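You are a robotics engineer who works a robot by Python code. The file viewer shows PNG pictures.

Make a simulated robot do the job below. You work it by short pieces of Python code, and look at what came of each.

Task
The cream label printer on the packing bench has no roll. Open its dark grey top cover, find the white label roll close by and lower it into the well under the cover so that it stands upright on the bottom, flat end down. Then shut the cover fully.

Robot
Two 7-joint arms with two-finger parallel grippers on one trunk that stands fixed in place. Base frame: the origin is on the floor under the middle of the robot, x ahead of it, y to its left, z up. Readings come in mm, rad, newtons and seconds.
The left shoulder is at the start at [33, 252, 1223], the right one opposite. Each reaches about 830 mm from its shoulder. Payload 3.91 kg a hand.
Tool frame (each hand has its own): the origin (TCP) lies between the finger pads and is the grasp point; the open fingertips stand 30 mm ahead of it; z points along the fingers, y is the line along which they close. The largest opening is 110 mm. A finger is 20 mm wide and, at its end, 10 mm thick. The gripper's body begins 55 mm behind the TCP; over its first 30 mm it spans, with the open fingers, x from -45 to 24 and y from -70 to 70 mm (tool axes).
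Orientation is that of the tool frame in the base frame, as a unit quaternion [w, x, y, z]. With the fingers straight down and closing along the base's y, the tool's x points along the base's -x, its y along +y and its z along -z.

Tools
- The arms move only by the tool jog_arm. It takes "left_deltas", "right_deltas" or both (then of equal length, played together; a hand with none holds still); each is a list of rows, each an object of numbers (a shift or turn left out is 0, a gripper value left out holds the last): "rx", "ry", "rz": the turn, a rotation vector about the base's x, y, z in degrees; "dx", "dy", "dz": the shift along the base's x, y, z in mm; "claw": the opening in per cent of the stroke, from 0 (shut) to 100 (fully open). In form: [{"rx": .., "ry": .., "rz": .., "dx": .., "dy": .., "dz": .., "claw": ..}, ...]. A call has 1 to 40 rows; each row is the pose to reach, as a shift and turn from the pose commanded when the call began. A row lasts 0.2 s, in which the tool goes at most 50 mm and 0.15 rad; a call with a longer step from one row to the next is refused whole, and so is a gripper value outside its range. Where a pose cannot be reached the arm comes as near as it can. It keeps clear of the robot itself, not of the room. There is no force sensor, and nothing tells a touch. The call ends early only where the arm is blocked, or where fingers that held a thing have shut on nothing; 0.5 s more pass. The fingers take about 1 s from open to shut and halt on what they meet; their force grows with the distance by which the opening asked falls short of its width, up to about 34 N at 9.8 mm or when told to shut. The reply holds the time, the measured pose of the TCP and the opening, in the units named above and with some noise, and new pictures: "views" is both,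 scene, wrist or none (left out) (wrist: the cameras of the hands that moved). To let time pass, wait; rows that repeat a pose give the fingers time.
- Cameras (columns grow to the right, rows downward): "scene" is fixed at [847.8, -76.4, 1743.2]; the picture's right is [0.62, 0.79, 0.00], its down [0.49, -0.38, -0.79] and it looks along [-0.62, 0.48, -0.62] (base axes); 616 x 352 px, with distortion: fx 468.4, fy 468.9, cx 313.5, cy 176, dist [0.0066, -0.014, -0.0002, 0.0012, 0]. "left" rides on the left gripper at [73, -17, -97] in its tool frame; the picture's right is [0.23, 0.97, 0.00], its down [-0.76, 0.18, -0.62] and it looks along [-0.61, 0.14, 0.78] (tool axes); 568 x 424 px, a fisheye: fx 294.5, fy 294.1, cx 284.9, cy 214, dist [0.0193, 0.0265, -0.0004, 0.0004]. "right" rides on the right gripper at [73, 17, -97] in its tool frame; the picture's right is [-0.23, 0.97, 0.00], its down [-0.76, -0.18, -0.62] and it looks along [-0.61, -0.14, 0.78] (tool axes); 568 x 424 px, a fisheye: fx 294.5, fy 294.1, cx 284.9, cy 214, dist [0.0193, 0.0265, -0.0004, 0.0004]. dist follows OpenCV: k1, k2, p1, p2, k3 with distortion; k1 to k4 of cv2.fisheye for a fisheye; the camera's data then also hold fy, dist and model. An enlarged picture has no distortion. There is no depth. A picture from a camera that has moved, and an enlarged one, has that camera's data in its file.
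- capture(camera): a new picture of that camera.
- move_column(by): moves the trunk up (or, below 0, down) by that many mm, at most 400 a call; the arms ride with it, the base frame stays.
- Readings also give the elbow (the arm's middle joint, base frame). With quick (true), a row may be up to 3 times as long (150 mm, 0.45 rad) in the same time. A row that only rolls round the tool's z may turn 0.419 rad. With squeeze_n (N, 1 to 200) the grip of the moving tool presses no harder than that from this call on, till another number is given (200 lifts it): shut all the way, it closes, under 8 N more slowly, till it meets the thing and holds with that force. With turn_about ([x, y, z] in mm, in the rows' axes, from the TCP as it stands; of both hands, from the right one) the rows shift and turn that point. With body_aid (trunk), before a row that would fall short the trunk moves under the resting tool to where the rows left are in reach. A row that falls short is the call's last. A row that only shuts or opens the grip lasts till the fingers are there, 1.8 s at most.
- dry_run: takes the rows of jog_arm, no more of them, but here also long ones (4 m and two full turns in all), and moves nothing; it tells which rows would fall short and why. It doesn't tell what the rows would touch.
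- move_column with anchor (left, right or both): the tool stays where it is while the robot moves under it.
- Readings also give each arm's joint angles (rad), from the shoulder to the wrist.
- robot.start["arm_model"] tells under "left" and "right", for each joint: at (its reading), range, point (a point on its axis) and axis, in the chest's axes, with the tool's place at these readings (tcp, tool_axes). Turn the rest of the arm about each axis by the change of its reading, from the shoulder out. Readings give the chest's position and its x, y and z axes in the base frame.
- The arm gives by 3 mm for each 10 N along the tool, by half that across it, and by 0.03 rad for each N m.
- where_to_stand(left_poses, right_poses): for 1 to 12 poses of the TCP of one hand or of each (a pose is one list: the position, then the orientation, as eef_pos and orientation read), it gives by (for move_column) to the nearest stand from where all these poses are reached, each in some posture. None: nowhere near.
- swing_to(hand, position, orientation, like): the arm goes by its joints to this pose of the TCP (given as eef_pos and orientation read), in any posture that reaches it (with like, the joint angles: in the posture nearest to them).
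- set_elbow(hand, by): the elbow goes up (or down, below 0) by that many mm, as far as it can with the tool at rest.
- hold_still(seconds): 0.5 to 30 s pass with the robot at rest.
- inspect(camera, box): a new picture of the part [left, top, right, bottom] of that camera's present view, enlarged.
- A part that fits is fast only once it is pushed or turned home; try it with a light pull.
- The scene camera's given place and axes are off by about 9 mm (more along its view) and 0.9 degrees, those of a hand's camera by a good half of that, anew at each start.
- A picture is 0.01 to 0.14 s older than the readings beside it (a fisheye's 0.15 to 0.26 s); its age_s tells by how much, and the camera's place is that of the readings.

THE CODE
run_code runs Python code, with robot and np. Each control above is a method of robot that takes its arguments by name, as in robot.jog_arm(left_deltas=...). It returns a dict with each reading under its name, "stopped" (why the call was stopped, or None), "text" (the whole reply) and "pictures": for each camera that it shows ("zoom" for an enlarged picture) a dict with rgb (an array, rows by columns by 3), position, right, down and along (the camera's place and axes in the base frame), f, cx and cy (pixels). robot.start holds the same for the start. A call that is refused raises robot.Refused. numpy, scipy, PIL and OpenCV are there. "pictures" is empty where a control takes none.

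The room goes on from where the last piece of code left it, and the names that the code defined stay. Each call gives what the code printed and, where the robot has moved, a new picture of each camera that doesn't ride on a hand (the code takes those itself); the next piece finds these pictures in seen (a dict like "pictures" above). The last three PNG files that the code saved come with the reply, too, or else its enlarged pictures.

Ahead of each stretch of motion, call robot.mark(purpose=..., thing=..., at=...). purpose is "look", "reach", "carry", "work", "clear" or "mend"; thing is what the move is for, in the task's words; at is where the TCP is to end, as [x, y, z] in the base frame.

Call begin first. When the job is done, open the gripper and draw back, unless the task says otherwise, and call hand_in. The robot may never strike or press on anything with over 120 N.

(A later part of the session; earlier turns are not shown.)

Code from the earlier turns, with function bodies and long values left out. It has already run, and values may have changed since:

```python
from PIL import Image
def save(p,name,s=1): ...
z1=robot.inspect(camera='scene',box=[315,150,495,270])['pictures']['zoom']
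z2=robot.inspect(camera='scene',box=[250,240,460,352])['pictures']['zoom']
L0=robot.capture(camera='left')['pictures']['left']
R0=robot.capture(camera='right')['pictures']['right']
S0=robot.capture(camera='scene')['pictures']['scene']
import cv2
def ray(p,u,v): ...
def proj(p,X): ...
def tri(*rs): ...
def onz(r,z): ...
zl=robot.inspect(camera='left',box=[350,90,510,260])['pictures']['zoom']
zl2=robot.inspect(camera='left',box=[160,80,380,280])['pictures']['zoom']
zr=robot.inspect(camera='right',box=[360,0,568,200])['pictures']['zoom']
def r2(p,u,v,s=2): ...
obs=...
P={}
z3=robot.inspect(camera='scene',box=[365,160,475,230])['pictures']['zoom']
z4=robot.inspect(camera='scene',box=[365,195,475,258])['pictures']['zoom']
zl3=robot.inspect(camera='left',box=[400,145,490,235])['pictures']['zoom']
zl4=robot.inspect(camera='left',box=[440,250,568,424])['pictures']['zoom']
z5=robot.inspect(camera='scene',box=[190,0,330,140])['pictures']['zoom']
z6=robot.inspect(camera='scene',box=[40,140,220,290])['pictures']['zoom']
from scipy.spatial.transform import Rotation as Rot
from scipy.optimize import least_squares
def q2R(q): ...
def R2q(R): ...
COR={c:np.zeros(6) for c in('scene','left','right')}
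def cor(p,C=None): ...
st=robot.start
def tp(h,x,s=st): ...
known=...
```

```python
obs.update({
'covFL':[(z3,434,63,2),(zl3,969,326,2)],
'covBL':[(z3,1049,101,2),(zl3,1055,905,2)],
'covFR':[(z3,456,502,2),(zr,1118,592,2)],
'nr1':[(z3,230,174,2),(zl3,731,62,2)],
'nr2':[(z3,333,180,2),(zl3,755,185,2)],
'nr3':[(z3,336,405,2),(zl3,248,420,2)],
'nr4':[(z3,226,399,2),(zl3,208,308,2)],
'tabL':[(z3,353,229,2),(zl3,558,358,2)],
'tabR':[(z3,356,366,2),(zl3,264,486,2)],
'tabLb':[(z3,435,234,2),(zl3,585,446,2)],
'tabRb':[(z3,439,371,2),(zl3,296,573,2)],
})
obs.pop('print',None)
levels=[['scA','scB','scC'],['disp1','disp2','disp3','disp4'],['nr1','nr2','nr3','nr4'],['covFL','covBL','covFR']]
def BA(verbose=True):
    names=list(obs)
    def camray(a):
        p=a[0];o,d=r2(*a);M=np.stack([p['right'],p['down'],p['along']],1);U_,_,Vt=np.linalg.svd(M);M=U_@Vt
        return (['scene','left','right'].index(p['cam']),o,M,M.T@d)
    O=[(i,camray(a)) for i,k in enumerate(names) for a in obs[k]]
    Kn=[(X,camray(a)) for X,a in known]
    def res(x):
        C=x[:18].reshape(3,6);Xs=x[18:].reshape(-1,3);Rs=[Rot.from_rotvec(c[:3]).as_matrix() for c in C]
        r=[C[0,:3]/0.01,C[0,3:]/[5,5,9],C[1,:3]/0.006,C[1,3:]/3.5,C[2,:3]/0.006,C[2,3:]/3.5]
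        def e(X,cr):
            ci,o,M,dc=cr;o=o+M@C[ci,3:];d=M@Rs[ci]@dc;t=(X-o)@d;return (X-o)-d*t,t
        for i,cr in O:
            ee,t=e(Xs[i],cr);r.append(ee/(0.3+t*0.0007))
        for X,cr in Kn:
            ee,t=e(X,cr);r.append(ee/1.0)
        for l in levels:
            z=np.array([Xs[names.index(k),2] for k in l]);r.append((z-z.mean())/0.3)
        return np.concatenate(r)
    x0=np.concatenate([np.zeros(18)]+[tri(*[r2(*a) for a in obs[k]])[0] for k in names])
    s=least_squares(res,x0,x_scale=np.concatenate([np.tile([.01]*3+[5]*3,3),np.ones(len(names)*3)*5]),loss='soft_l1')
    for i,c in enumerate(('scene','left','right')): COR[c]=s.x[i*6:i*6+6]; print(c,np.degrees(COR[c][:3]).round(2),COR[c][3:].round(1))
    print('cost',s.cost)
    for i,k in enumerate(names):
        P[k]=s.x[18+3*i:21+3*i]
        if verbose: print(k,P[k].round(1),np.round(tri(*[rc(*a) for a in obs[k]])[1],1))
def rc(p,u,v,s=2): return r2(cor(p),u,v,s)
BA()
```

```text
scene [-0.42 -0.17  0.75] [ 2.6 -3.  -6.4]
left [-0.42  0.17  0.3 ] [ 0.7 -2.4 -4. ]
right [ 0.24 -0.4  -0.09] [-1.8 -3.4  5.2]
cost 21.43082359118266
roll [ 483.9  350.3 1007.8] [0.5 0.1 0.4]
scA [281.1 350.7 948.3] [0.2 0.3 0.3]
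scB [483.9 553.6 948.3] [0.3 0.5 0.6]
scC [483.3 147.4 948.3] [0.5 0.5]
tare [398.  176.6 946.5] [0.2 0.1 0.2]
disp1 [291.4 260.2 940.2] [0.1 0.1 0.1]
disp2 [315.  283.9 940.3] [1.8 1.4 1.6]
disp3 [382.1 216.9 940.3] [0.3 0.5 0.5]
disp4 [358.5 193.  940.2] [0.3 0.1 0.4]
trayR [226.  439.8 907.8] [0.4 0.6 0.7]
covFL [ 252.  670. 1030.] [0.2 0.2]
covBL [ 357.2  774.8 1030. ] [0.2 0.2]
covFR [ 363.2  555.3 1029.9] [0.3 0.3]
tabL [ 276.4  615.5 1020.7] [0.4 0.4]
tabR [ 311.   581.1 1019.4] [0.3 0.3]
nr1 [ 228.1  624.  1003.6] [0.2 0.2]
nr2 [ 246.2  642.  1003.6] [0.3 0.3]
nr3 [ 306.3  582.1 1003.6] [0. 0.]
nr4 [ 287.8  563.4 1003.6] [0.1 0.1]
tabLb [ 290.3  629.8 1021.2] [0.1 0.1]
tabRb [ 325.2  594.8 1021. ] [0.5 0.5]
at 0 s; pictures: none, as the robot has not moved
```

```python
U=np.array([1,1,0])/2**.5;V=np.array([-1,1,0])/2**.5;Z=np.array([0,0,1.])
B=np.stack([U,V,Z],1)
def b(X): return B.T@np.array(X,float)
def w(x): return B@np.array(x,float)
def onv(r,v):
    o,d=r;return o+d*(v-o@V)/(d@V)
def onu(r,u):
    o,d=r;return o+d*(u-o@U)/(d@U)
for k in P: print(k,b(P[k]).round(1))
for n,a in dict(topF=(z4,435,164),topB=(z4,1197,215),botF=(z4,424,254),botB=(z4,1168,310),wallF=(z4,400,407),wallB=(z4,1127,461),floorB=(z4,1122,484),baseB=(z4,1075,628),baseF=(z4,60,549)).items():
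    print(n,b(onv(rc(*a),135.6)).round(1))
print('tab side',[b(onv(rc(z3,*a),190.5)).round(1) for a in[(350,365),(350,377),(436,371),(436,383)]])
print('roll',[b(onz(rc(zl2,*a),1007.8)).round(1) for a in[(498,810),(694,812),(596,736),(596,883)]])
print('roll bottom',b(onz(rc(zl2,597,652),948.3)).round(1), b(onz(rc(z2,357,287,1),948.3)).round(1))
# shelf top front edge
def line_uz(r1,r2_):
    o1,d1=b(r1[0]),b(r1[1]);o2,d2=b(r2_[0]),b(r2_[1])
    t=np.linalg.solve(np.array([[d1[0],-d2[0]],[d1[2],-d2[2]]]),[o2[0]-o1[0],o2[2]-o1[2]])
    return (o1+d1*t[0]).round(1),(o2+d2*t[1]).round(1)
print('shelf top',line_uz(rc(S0,1099,509),rc(zl4,800,387)))
print('shelf bot',line_uz(rc(S0,1087,526),rc(zl4,800,325)))
print('lever top',[ (b(x[0]).round(1),x[1]) for x in [tri(rc(S0,849,236),rc(L0,1068,441))]])
print('lever hub',[ (b(x[0]).round(1),x[1]) for x in [tri(rc(S0,808,304),rc(L0,1027,286))]])
```

```text
roll [ 589.9  -94.4 1007.8]
scA [446.7  49.2 948.3]
scB [733.6  49.3 948.3]
scC [ 446.  -237.5  948.3]
tare [ 406.3 -156.6  946.5]
disp1 [390.  -22.  940.2]
disp2 [423.5 -22.1 940.3]
disp3 [ 423.5 -116.9  940.3]
disp4 [ 390.  -117.   940.2]
trayR [470.7 151.2 907.8]
print [ 611.   161.9 1016. ]
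covFL [ 651.9  295.5 1030. ]
covBL [ 800.4  295.3 1030. ]
covFR [ 649.5  135.9 1029.9]
tabL [ 630.7  239.8 1020.7]
tabR [ 630.8  191.  1019.4]
nr1 [ 602.5  279.9 1003.6]
nr2 [ 628.1  279.9 1003.6]
nr3 [ 628.1  195.  1003.6]
nr4 [ 601.9  194.9 1003.6]
tabLb [ 650.6  240.  1021.2]
tabRb [ 650.5  190.7 1021. ]
topF [ 650.6  135.6 1030.1]
topB [ 799.3  135.6 1030.8]
botF [ 651.   135.6 1005.3]
botB [ 798.7  135.6 1004.6]
wallF [650.7 135.6 961.3]
wallB [798.7 135.6 961.3]
floorB [798.9 135.6 954.5]
baseB [797.4 135.6 910.6]
baseF [583.4 135.6 910.7]
tab side [array([ 629.6,  190.5, 1020.4]), array([ 629.9,  190.5, 1016.7]), array([ 649.4,  190.5, 1020.4]), array([ 649.8,  190.5, 1016.7])]
roll [array([ 567.6, -127.7, 1007.8]), array([ 611.3,  -60.6, 1007.8]), array([ 556.9,  -72.6, 1007.8]), array([ 623.6, -116.8, 1007.8])]
roll bottom [557.4 -74.3 948.3] [ 589.8 -134.   948.3]
shelf top (array([ 757.9, -284.1, 1361. ]), array([ 757.9,  276. , 1361. ]))
shelf bot (array([ 758.8, -278.4, 1340.7]), array([ 758.8,  294.4, 1340.7]))
lever top [(array([ 690.4,  322. , 1157. ]), [1.2559656561629415, 1.2559656561634944])]
lever hub [(array([ 659.7,  386.7, 1008.4]), [2.112022031855425, 2.1120220318555556])]
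at 0 s; pictures: none, as the robot has not moved
```

```python
from scipy.interpolate import CubicSpline, PchipInterpolator
def ori(pitch,yaw=45):
    a=np.radians(yaw);f=np.array([np.cos(a),np.sin(a),0]);y=np.array([-np.sin(a),np.cos(a),0])
    p=np.radians(pitch);z=f*np.cos(p)-Z*np.sin(p)
    return np.stack([np.cross(y,z),y,z],1)
cmd=dict(p=np.array(st['left_eef_pos'],float),R=q2R(st['left_orientation']))
def mkrows(poses,base=None):
    base=base or cmd;rows=[]
    for ps in poses:
        d=ps[0]-base['p'];r=np.degrees(Rot.from_matrix(ps[1]@base['R'].T).as_rotvec())
        row=dict(dx=float(d[0]),dy=float(d[1]),dz=float(d[2]),rx=float(r[0]),ry=float(r[1]),rz=float(r[2]))
        if len(ps)>2 and ps[2] is not None: row['claw']=float(ps[2])
        rows.append(row)
    return rows
def steps(poses):
    pp=[(cmd['p'],cmd['R'])]+list(poses)
    return max(np.linalg.norm(a[0]-c[0]) for a,c in zip(pp,pp[1:])),max(Rot.from_matrix(a[1]@c[1].T).magnitude() for a,c in zip(pp,pp[1:]))
def go(poses,**kw):
    global last
    r=robot.jog_arm(left_deltas=mkrows(poses),**kw);last=r
    cmd['p'],cmd['R']=poses[-1][0].copy(),poses[-1][1].copy()
    print('t',r['time'],'stopped',r['stopped'],'tcp_b',b(r['left_eef_pos']).round(1),'cmd_b',b(cmd['p']).round(1),'rot err',np.degrees(b(Rot.from_matrix(q2R(r['left_orientation'])@cmd['R'].T).as_rotvec())).round(2),'w',r['left_gripper_width'],'q',r['left_joint angles'],'elbow_b',b(r['left_elbow']).round())
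    if r['stopped']: print(r['text'])
    return r
def ease(n):
    t=np.arange(1,n+1)/n;return t*t*(3-2*t)
def bez(pts,s):
    pts=[np.array(p,float) for p in pts]
    while len(pts)>1: pts=[a*(1-s)+c*s for a,c in zip(pts,pts[1:])]
    return pts[0]
def pose5(x,claw=None): return (w(x[:3]),ori(x[3],x[4]),claw)
HIN=np.array([800.,1005.]);VC=215.4
def piv(ang,p0=np.array([636.5,1018.]),H=None):
    H=HIN if H is None else H
    a=np.radians(ang);r=p0-H
    return H+np.array([r[0]*np.cos(a)+r[1]*np.sin(a),-r[0]*np.sin(a)+r[1]*np.cos(a)])
def tabpose(uz,pitch,claw=None,back=24):
    R=ori(pitch);return (w([uz[0],VC,uz[1]])-R[:,2]*back,R,claw)
pre=tabpose(piv(0)+[-18,32],50)
s0=list(b(cmd['p']))+[90,0];s1=list(b(pre[0]))+[50,45]
path1=[pose5(bez([s0,[470,130,1290,88,20],[570,210,1170,62,45],s1],s),100-34*min(1,s*1.5)) for s in ease(14)]
SH=np.array([33,252,1223.])
print(steps(path1),[int(np.linalg.norm(p[0]-p[1][:,2]*190-SH)) for p in path1])
arc=[tabpose(piv(a),50-12*a/95) for a in np.linspace(0,95,12)]
print(robot.dry_run(left_deltas=mkrows(path1+arc))['text'])
```

```text
(np.float64(44.68984090222039), 0.1354113320586362) [341, 341, 341, 338, 333, 325, 315, 304, 295, 288, 285, 285, 285, 286]
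every row is in reach
at 0 s; pictures: scene
```

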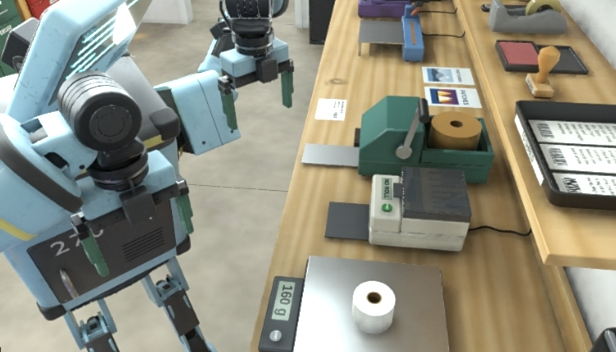

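```python
robot.mark(purpose='reach',thing="tab of the printer's top cover",at=[float(x) for x in tabpose(piv(0),50)[0]])
r=go(path1)
def cap(c):
    p=robot.capture(camera=c)['pictures'][c];p['cam']=c;return p
def ins(c,box):
    p=robot.inspect(camera=c,box=[int(x) for x in box])['pictures']['zoom'];p['cam']=c;return p
L1=cap('left');save(L1,'a.png',2)
z7=ins('scene',[350,150,460,220]);save(z7,'b.png',2)
r1=r
```

```text
t 3.2 stopped None tcp_b [ 602.   214.7 1068.3] cmd_b [ 603.1  215.4 1068.4] rot err [-0.11 -0.08 -0.1 ] w 72.1 q [1.237, 2.168, -1.251, 2.409, -2.248, 0.96, -1.705] elbow_b [ 317.  452. 1327.]
at 3 s; pictures: scene, a.png, b.png
```

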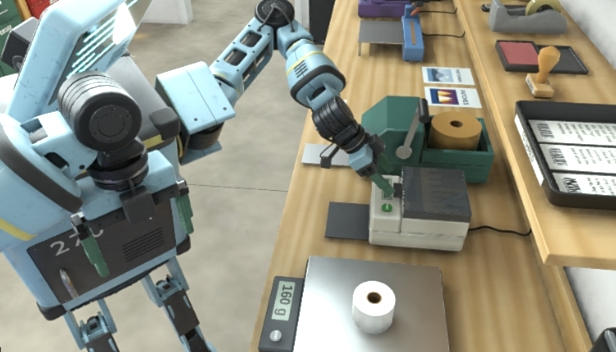

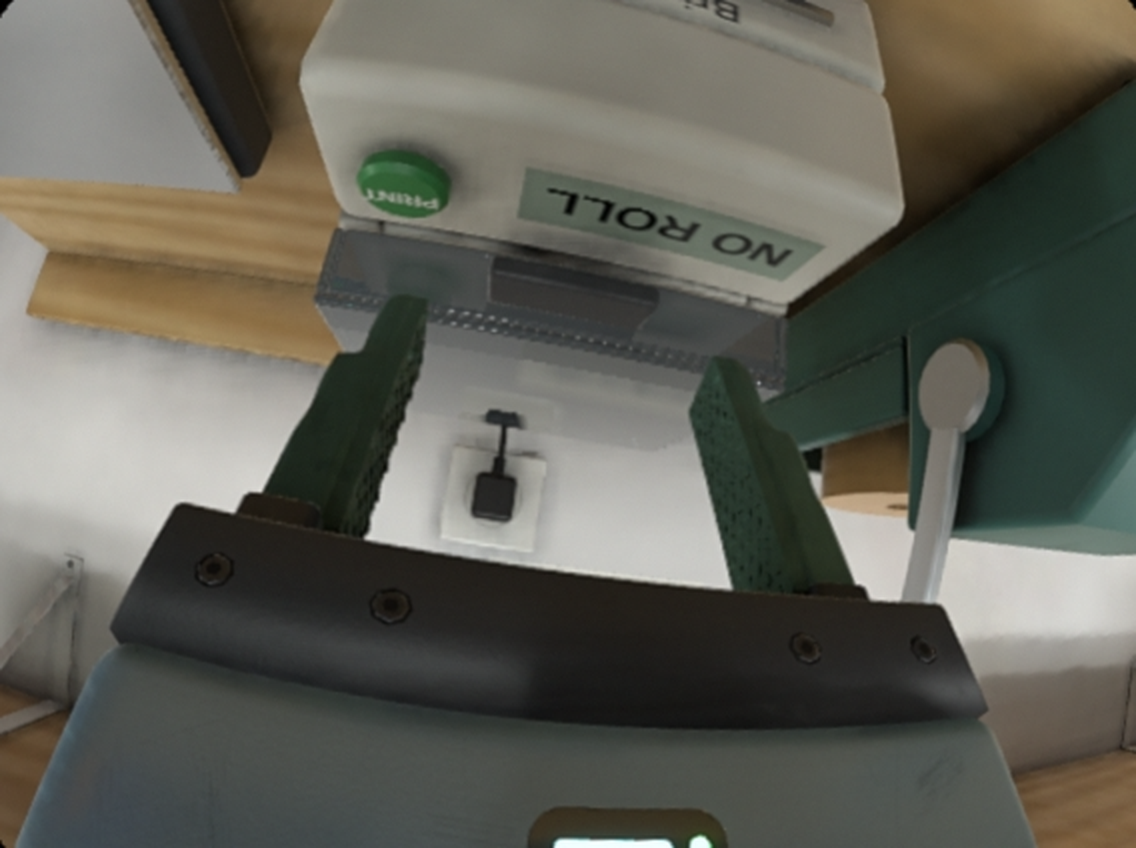

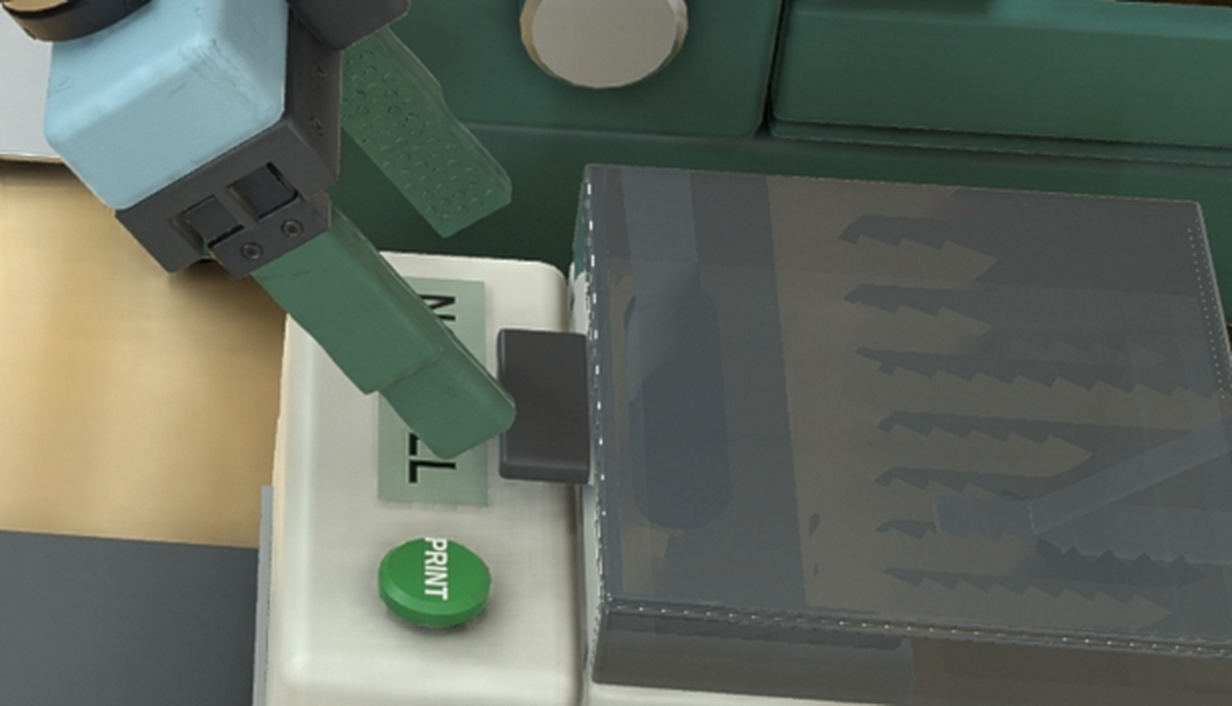

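```python
def saveg(p,name,s=2,g=0.6,pts=None):
    a=(255*(p['rgb']/255.)**g).astype(np.uint8);im=Image.fromarray(a).resize((a.shape[1]*s,a.shape[0]*s),Image.LANCZOS)
    a=np.array(im)
    if pts is not None:
        for x in (proj(cor(p),pts)+.5)*s-.5: cv2.circle(a,(int(round(x[0])),int(round(x[1]))),3,(255,0,0),-1)
    Image.fromarray(a).save(name)
zl5=ins('left',[150,50,430,240]);saveg(zl5,'a.png')
for k in ['nr1','nr2','nr3','nr4','tabL','tabR','tabLb','tabRb','covFL','covFR']: print(k,((proj(cor(zl5),P[k])[0]+.5)*2).round())
hw=r1['left_gripper_width']/2
for x in ([10,hw,30],[-10,hw,30],[10,-hw,30],[-10,-hw,30]): print(x,((proj(cor(zl5),tp('left',x,r1))[0]+.5)*2).round(),((proj(cor(z7),tp('left',x,r1))[0]+.5)*2).round())
```

```text
nr1 [1023.  512.]
nr2 [928. 587.]
nr3 [443. 477.]
nr4 [457. 371.]
tabL [692. 637.]
tabR [402. 568.]
tabLb [659. 682.]
tabRb [394. 627.]
covFL [927. 784.]
covFR [ 61. 606.]
[10, 36.05, 30] [784. 721.] [439. 241.]
[-10, 36.05, 30] [738. 827.] [508. 203.]
[10, -36.05, 30] [291. 621.] [440. 435.]
[-10, -36.05, 30] [282. 742.] [513. 396.]
at 3 s; pictures: a.png
```

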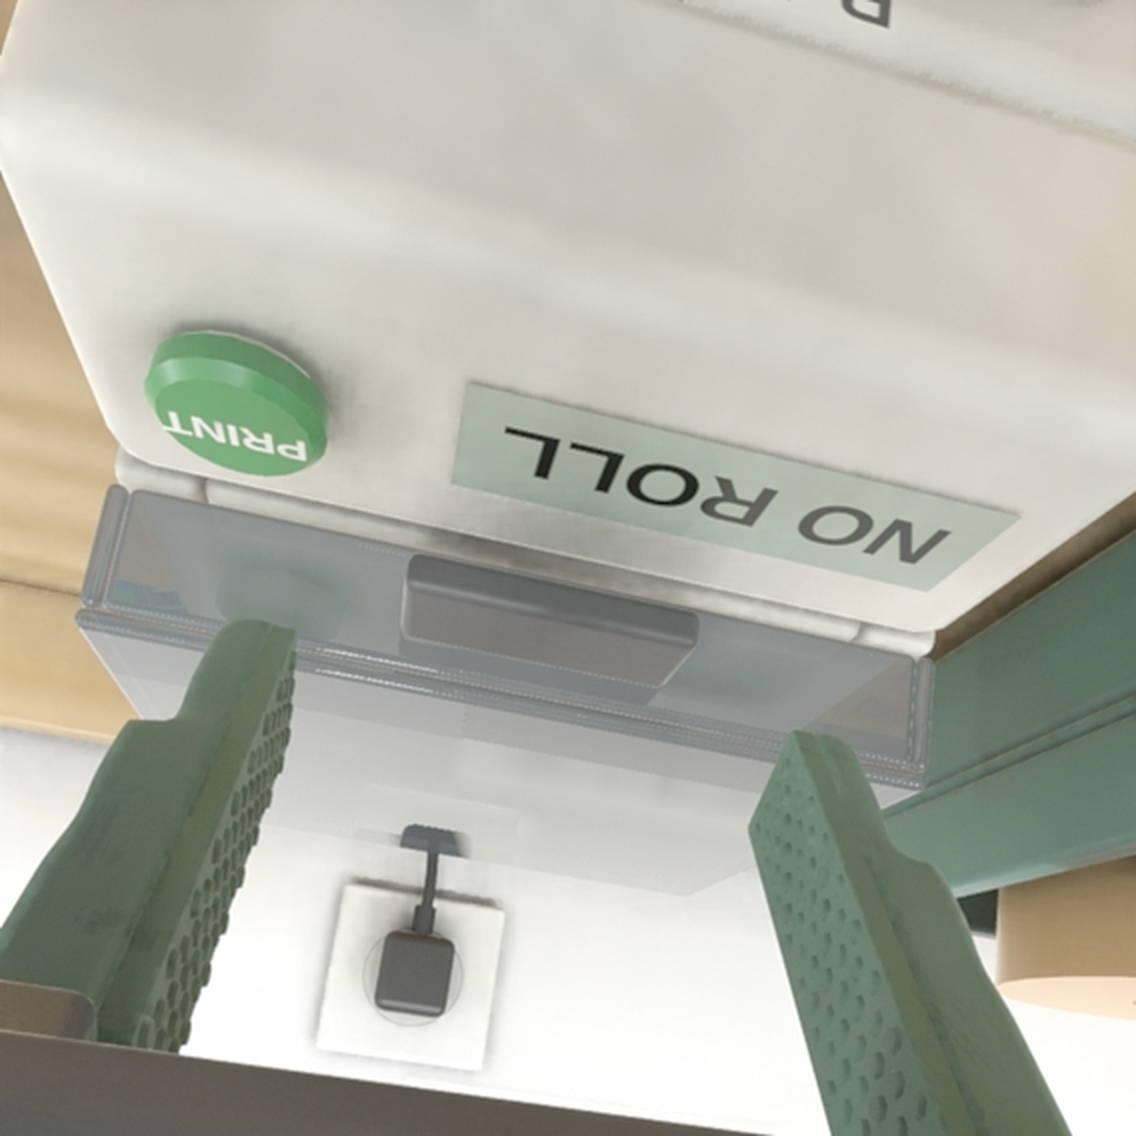

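```python
for k,a in dict(nr1=(1021,516),nr2=(929,591),nr3=(451,484),nr4=(468,381),tabL=(697,641),tabR=(406,584),tabLb=(660,689),tabRb=(401,637),covFL=(928,788),covFR=(76,619),covBL=(690,896)).items():
    obs[k].append((zl5,a[0],a[1],2))
obs['covFLb']=[(zl5,935,660,2),(zl3,873,252,2)]
obs['covFRb']=[(zl5,108,485,2),(z4,424,254,2),(zr,1043,603,2)]
known+= [(tp('left',[10,hw,30],r1),(zl5,793,730,2)),(tp('left',[-10,hw,30],r1),(zl5,748,826,2)),(tp('left',[10,-hw,30],r1),(zl5,296,630,2)),
 (tp('left',[10,hw,30],r1),(z7,443,238,2)),(tp('left',[-10,hw,30],r1),(z7,512,201,2))]
BA(False)
for k in P: print(k,b(P[k]).round(1))
print('tab bottom',b(onu(rc(zl5,555,580),b(P['tabL'])[0]-.5)).round(1),'top',b(onu(rc(zl5,550,613),b(P['tabL'])[0]-.5)).round(1))
print('wall',b(onu(rc(zl5,207,490),650)).round(1),b(onu(rc(zl5,859,633),650)).round(1))
print('button',b(tri(rc(zl5,240,425),rc(z3,283,472))[0]).round(1))
for n,a in dict(topB=(z4,1197,215),botB=(z4,1168,310),wallB=(z4,1127,461)).items(): print(n,b(onv(rc(*a),b(P['covFRb'])[1])).round(1))
```

```text
scene [-0.41 -0.15  0.68] [ 2.2 -3.2 -6.2]
left [-0.53  0.27  0.35] [-0.2 -3.2 -5. ]
right [ 0.24 -0.37 -0.08] [-2.  -3.4  5. ]
cost 31.55976562522382
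roll [ 589.8  -94.3 1008.3]
scA [446.6  49.3 948.7]
scB [733.8  49.5 948.8]
scC [ 445.9 -237.3  948.7]
tare [ 406.3 -156.4  946.7]
disp1 [390.  -21.9 940.5]
disp2 [423.4 -21.9 940.6]
disp3 [ 423.5 -116.7  940.5]
disp4 [ 389.9 -116.8  940.5]
trayR [470.8 151.5 908. ]
print [ 611.   161.9 1016. ]
covFL [ 651.7  295.7 1030.7]
covBL [ 800.6  296.4 1030.8]
covFR [ 650.5  137.2 1030.6]
tabL [ 630.9  240.4 1020.6]
tabR [ 630.4  191.3 1021.2]
nr1 [ 602.6  279.9 1003.6]
nr2 [ 628.3  280.1 1003.6]
nr3 [ 628.5  195.6 1003.7]
nr4 [ 602.2  195.7 1003.6]
tabLb [ 650.4  240.  1022.1]
tabRb [ 650.5  191.3 1022.1]
covFLb [ 653.1  296.  1003.2]
covFRb [ 651.   137.  1005.3]
tab bottom [ 630.4  215.1 1015.4] top [ 630.4  215.1 1021.3]
wall [ 650.   153.5 1002.6] [ 650.   278.  1002.7]
button [ 615.   164.7 1009.8]
topB [ 799.5  137.  1030.5]
botB [ 798.9  137.  1004.3]
wallB [799. 137. 961.]
at 3 s; pictures: none, as the robot has not moved
```

```python
HIN=np.array([799.5,1004.5]);VC=216.3;P0=np.array([636.8,1018.8])
def piv(ang,p0=None,H=None):
    H=HIN if H is None else H;p0=P0 if p0 is None else p0
    a=np.radians(ang);r=p0-H
    return H+np.array([r[0]*np.cos(a)+r[1]*np.sin(a),-r[0]*np.sin(a)+r[1]*np.cos(a)])
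g=tabpose(piv(0),50);p_=cmd['p'].copy()
path=[(p_+(g[0]-p_)*s,g[1],66-8*s) for s in ease(4)]+[(g[0],g[1],0)]
r=go(path,squeeze_n=10)
zl6=ins('left',[150,50,430,240]);saveg(zl6,'a.png')
z8=ins('scene',[360,150,480,230]);save(z8,'b.png',2)
```

```text
t 5.5 stopped None tcp_b [ 621.1  215.  1036.4] cmd_b [ 621.4  216.3 1037.2] rot err [-0.2  -0.2   0.02] w 50.1 q [1.243, 2.084, -1.342, 2.337, -2.353, 0.937, -1.656] elbow_b [ 339.  446. 1305.]
at 6 s; pictures: scene, a.png, b.png
```

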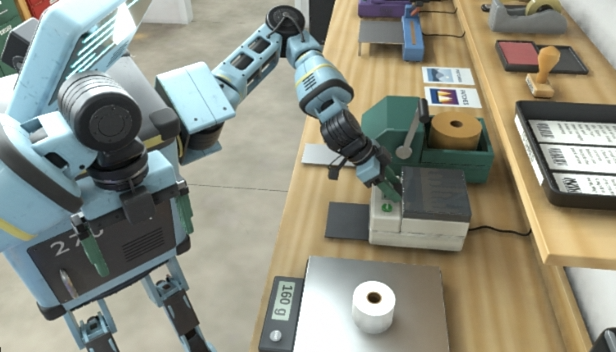

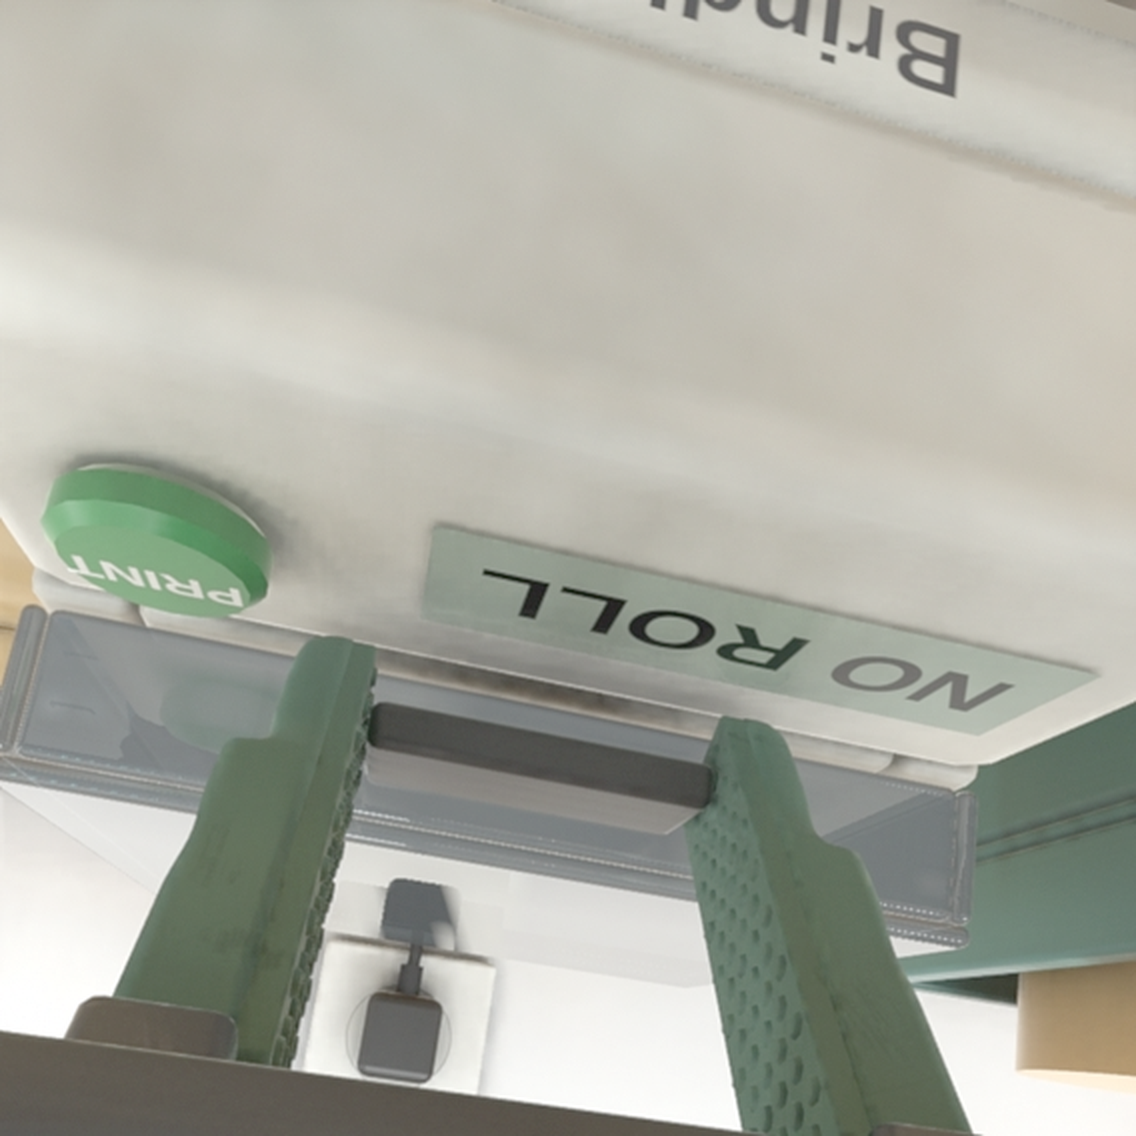

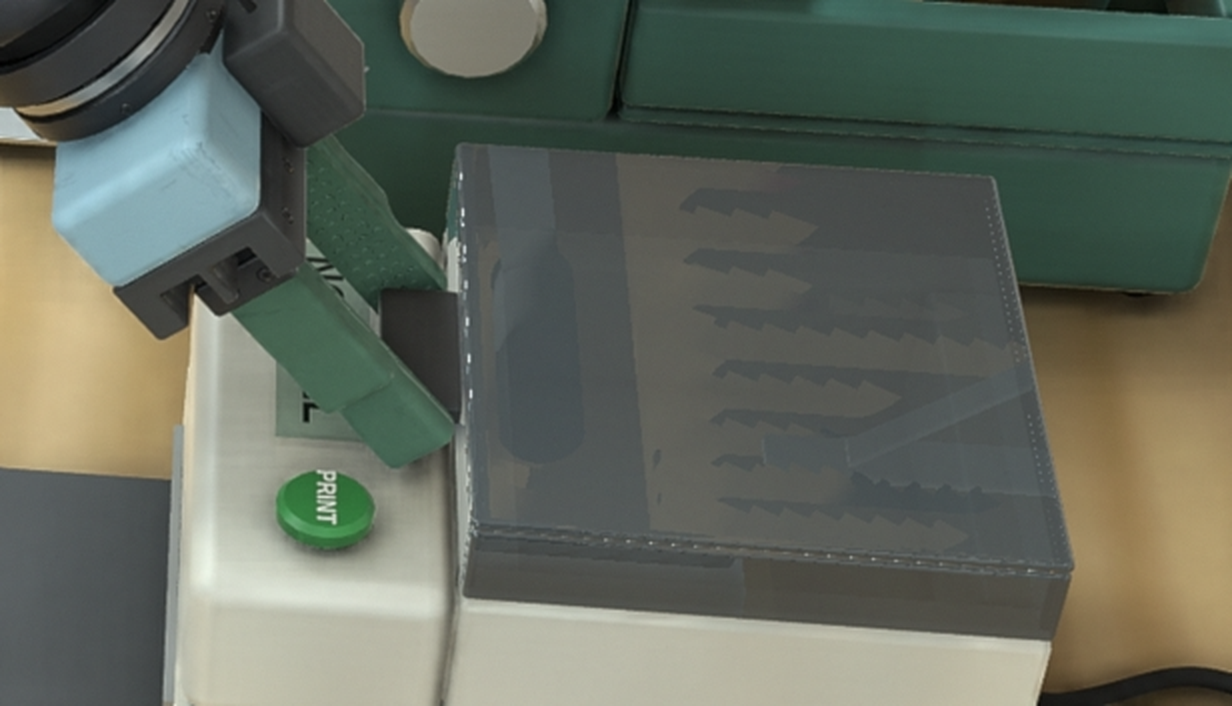

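```python
def pit(a): return 50-12*a/95
robot.mark(purpose='work',thing="printer's top cover (open it)",at=[float(x) for x in tabpose(piv(95),38)[0]])
path=[tabpose(piv(a),pit(a)) for a in 27*ease(7)]
r=go(path);r_a=r
zl7=ins('left',[130,30,450,260]);saveg(zl7,'a.png')
z9=ins('scene',[355,145,505,255]);save(z9,'b.png',2)
```

```text
t 7.4 stopped None tcp_b [ 644.8  215.2 1109. ] cmd_b [ 644.5  216.3 1108.5] rot err [ 0.05  0.09 -0.19] w 50.0 q [1.26, 2.126, -1.133, 2.292, -2.147, 0.998, -1.829] elbow_b [ 328.  450. 1320.]
at 7 s; pictures: scene, a.png, b.png
```

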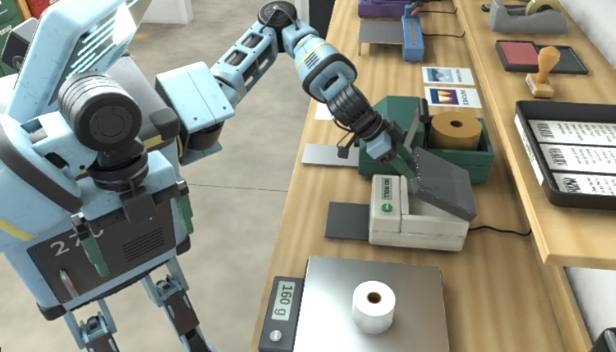

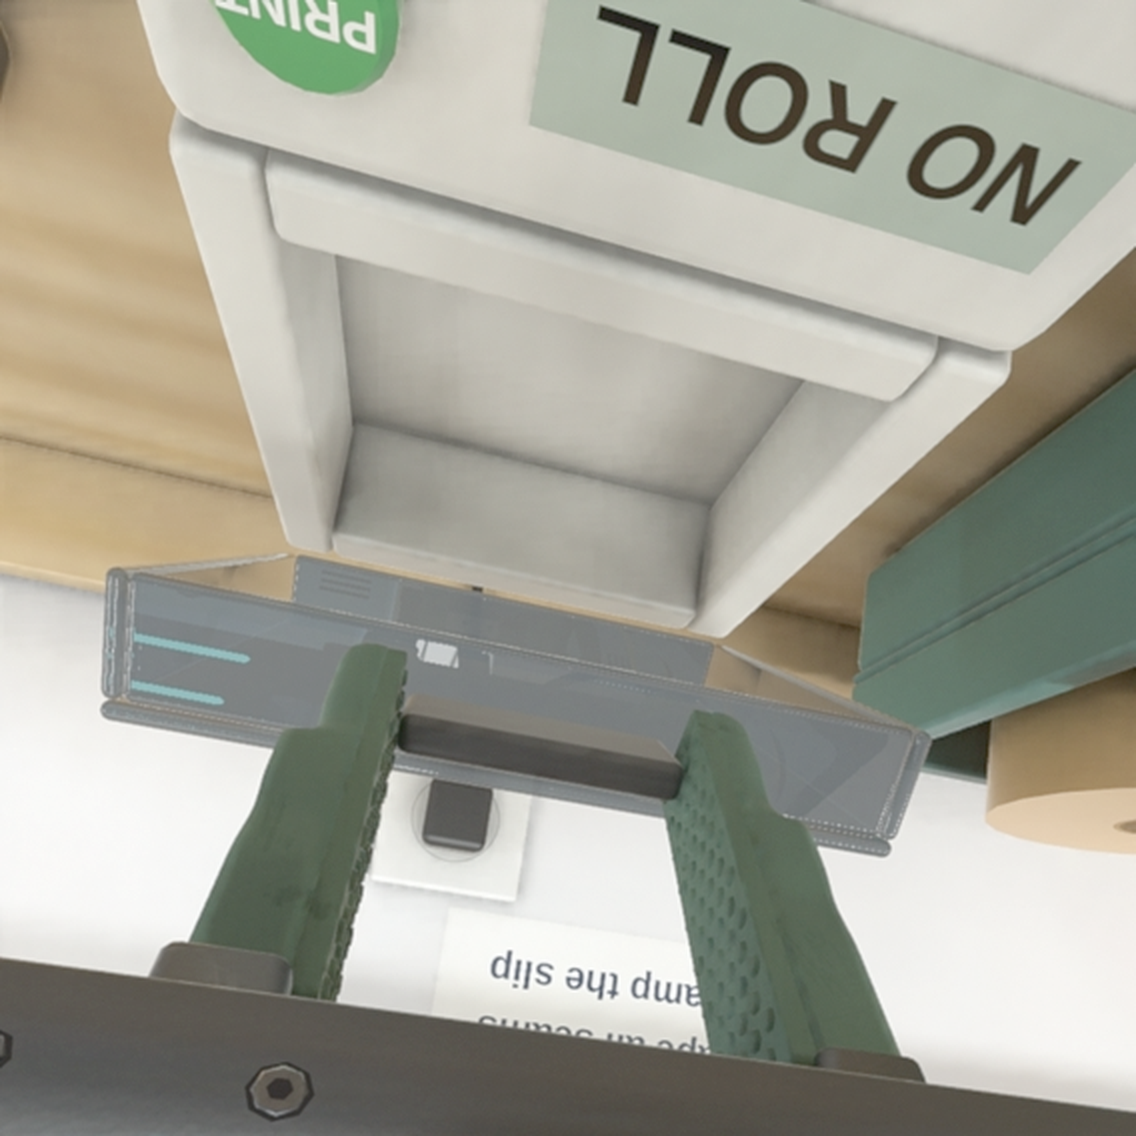

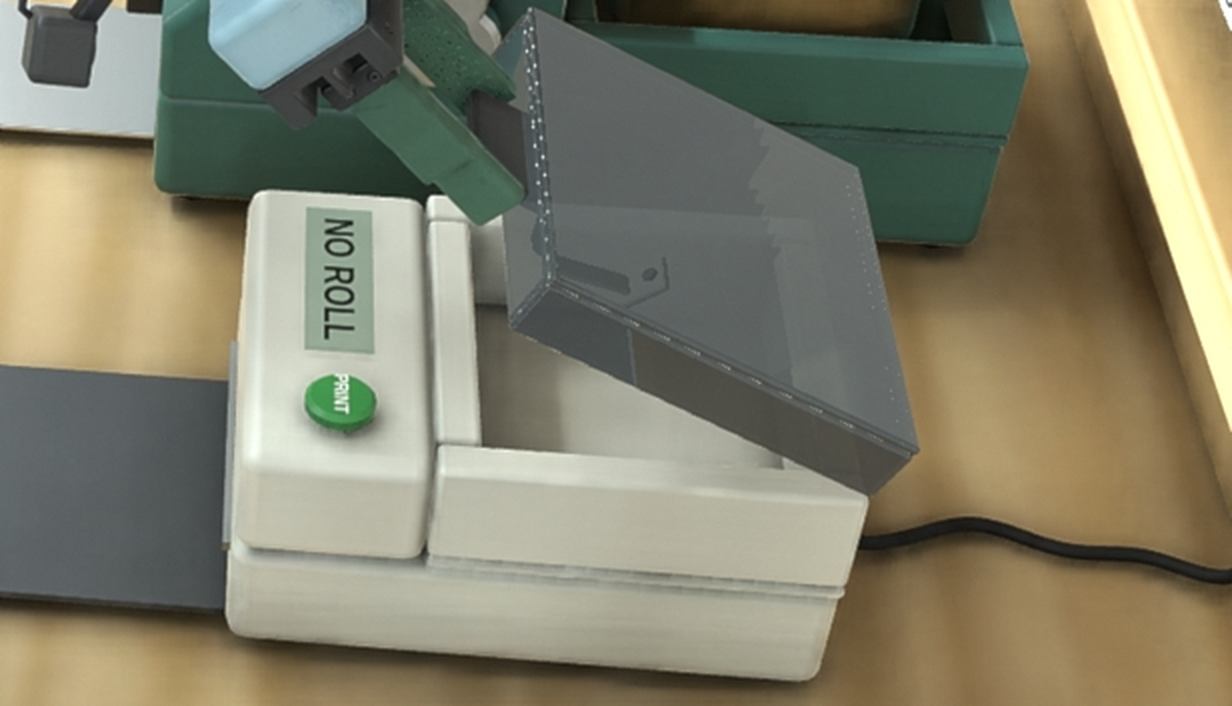

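```python
def uz(p,a,v=137): return b(onv(rc(p,*a),v))[[0,2]]
A0=np.array([uz(z8,a) for a in[(472,531),(1073,571),(463,597),(1050,641)]])
def fit_h(A1):
    c0,c1=A0.mean(0),A1.mean(0);a0=(A0-c0)@[1,1j];a1=(A1-c1)@[1,1j]
    th=np.angle((a1*a0.conj()).sum());e=np.exp(1j*th);h=(c1@[1,1j]-e*(c0@[1,1j]))/(1-e)
    return -np.degrees(th),h,np.abs(a1-e*a0).round(1)
A1=np.array([uz(z9,a) for a in[(551,279),(918,450),(512,327),(871,495)]])
print(A0.round(1),A1.round(1),fit_h(A1))
print('nr',b(tri(rc(zl7,1029,274),rc(z9,372,211))[0]).round(1),b(tri(rc(zl7,530,125),rc(z9,375,354))[0]).round(1))
for n,a in dict(inFR=(279,238),inFL=(893,402),inBR=(335,528),inBL=(698,610),outBR=(287,546),outBL=(722,637)).items(): print(n,b(onz(rc(zl7,*a),1003.5)).round(1))
ub=b(onz(rc(zl7,335,528),1003.5))[0]
print('floor',b(onu(rc(zl7,354,424),783)).round(1),b(onu(rc(zl7,711,503),783)).round(1))
for a in[(481,446),(471,223),(785,468)]: print(b(onz(rc(z9,*a),1003.5)).round(1))
print(b(onv(rc(z9,490,305),279)).round(1))
```

```text
[[ 650.4 1027.9]
 [ 799.6 1028.8]
 [ 650.6 1004.7]
 [ 798.6 1004.2]] [[ 677.7 1094.2]
 [ 810.9 1028.6]
 [ 667.4 1071.8]
 [ 799.5 1005.8]] (np.float64(26.420039566577362), np.complex128(803.727895556673+1003.3008123999789j), array([0.7, 0.8, 0.8, 0.5]))
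nr [ 628.1  279.8 1005.1] [ 628.4  195.1 1004.9]
inFR [ 666.   152.5 1003.5]
inFL [ 665.5  278.8 1003.5]
inBR [ 780.8  153.8 1003.5]
inBL [ 781.9  278.5 1003.5]
outBR [ 802.6  135.6 1003.5]
outBL [ 799.7  294.5 1003.5]
floor [783.  152.8 965.1] [783.  278.5 962.5]
[ 665.3  150.3 1003.5]
[ 666.5  277.8 1003.5]
[ 771.9  150.2 1003.5]
[678.8 279.  961.3]
at 7 s; pictures: none, as the robot has not moved
```

```python
pc=piv(27);HIN=np.array([802.5,1003.8]);P0=piv(-26.5,pc);print(P0)
path=[tabpose(piv(a),pit(a)) for a in 26.5+(96-26.5)*ease(13)]
print(steps(path))
r=go(path);r_b=r
zl8=ins('left',[130,0,450,260]);saveg(zl8,'a.png')
z10=ins('scene',[360,110,560,255]);save(z10,'b.png',2)
```

```text
[ 636.93384302 1018.80712344]
(np.float64(22.817502918980498), 0.017644537423247366)
t 10.3 stopped None tcp_b [ 816.1  214.5 1181.3] cmd_b [ 815.8  216.3 1181.6] rot err [-0.08 -0.14  0.03] w 50.0 q [1.175, 1.758, -0.798, 1.672, -2.124, 1.028, -2.224] elbow_b [ 421.  401. 1265.]
at 10 s; pictures: scene, a.png, b.png
```

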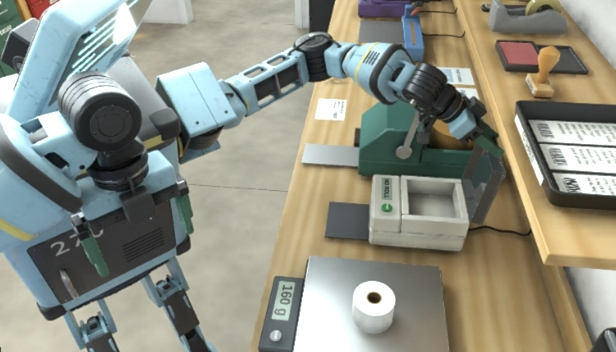

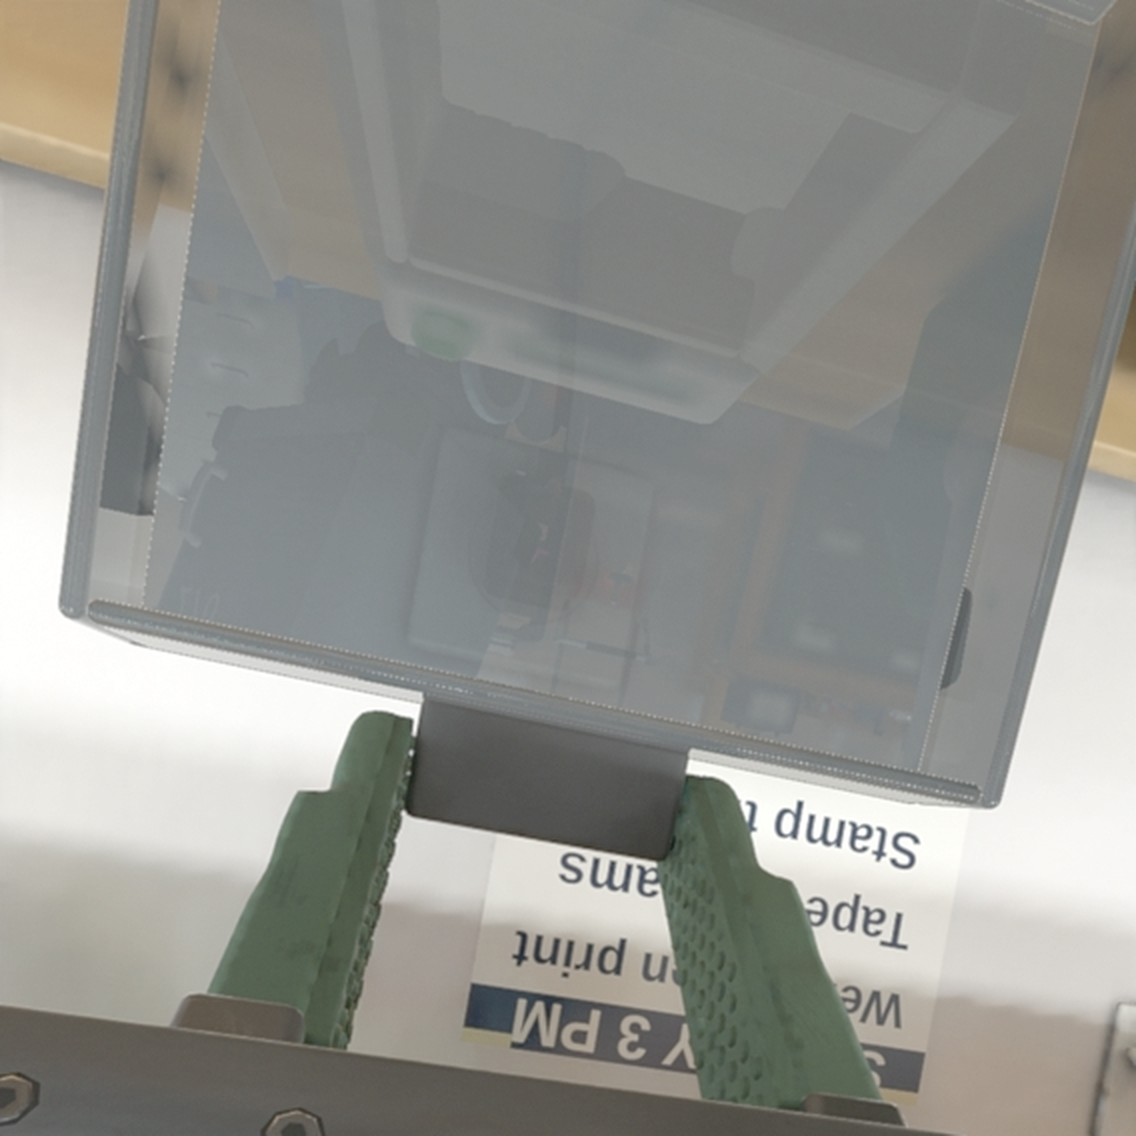

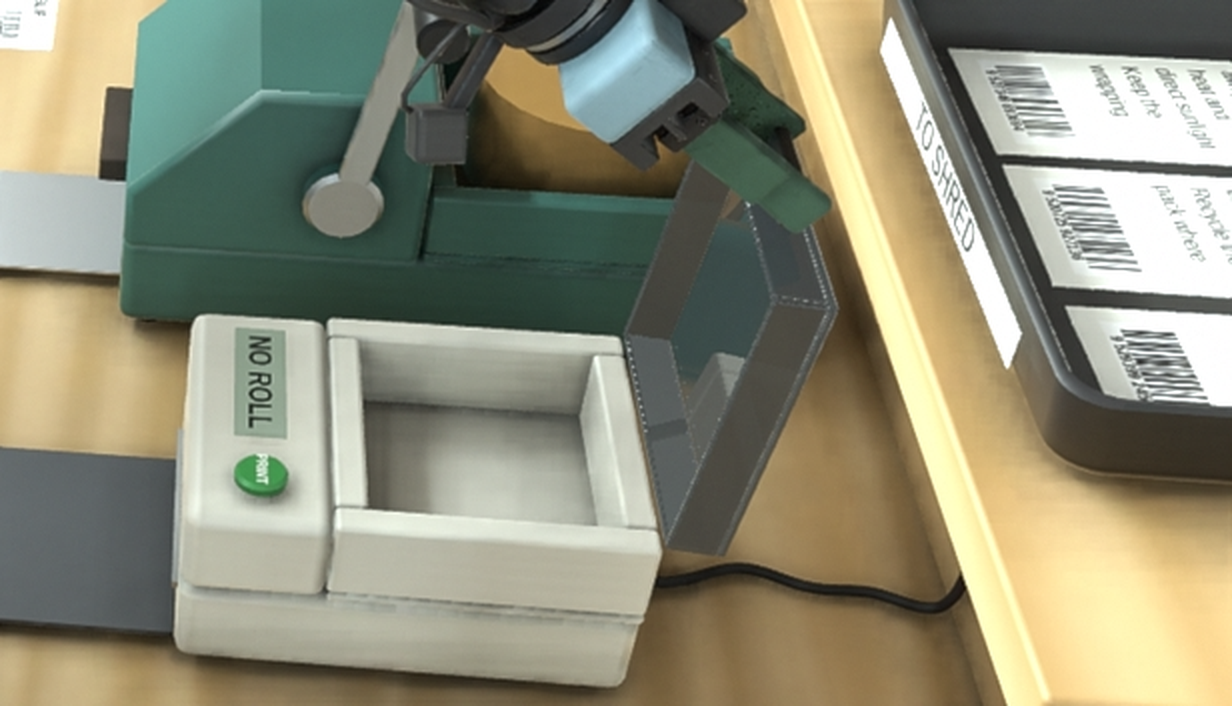

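```python
A2=np.array([uz(z10,a) for a in[(835,310),(724,555),(776,303),(666,549)]]);print(A2.round(1),fit_h(A2))
for a in[(367,508),(358,338),(602,356),(627,526)]: print(b(onz(rc(z10,*a),1003.5)).round(1))
print('floor',b(onv(rc(z10,581,414),279)).round(1))
robot.mark(purpose='clear',thing="printer's top cover",at=[float(x) for x in cmd['p']])
r=go([(cmd['p'],cmd['R'],66)])
zl9=ins('left',[130,0,450,260]);saveg(zl9,'a.png')
z11=ins('scene',[360,110,560,255]);save(z11,'b.png',2)
```

```text
[[ 842.3 1148.4]
 [ 827.  1002.9]
 [ 817.8 1150.1]
 [ 800.7 1004. ]] (np.float64(96.2905840822752), np.complex128(800.240253820722+1002.8423223592517j), array([1. , 2.4, 1.4, 1.1]))
[ 664.9  150.7 1003.5]
[ 665.3  278.9 1003.5]
[ 788.3  277.1 1003.5]
[ 785.   151.2 1003.5]
floor [785.  279.  962.4]
t 10.9 stopped None tcp_b [ 816.3  214.8 1181.6] cmd_b [ 815.8  216.3 1181.6] rot err [-0.08 -0.14  0.03] w 73.2 q [1.173, 1.758, -0.796, 1.67, -2.124, 1.028, -2.225] elbow_b [ 421.  401. 1265.]
at 11 s; pictures: scene, a.png, b.png
```

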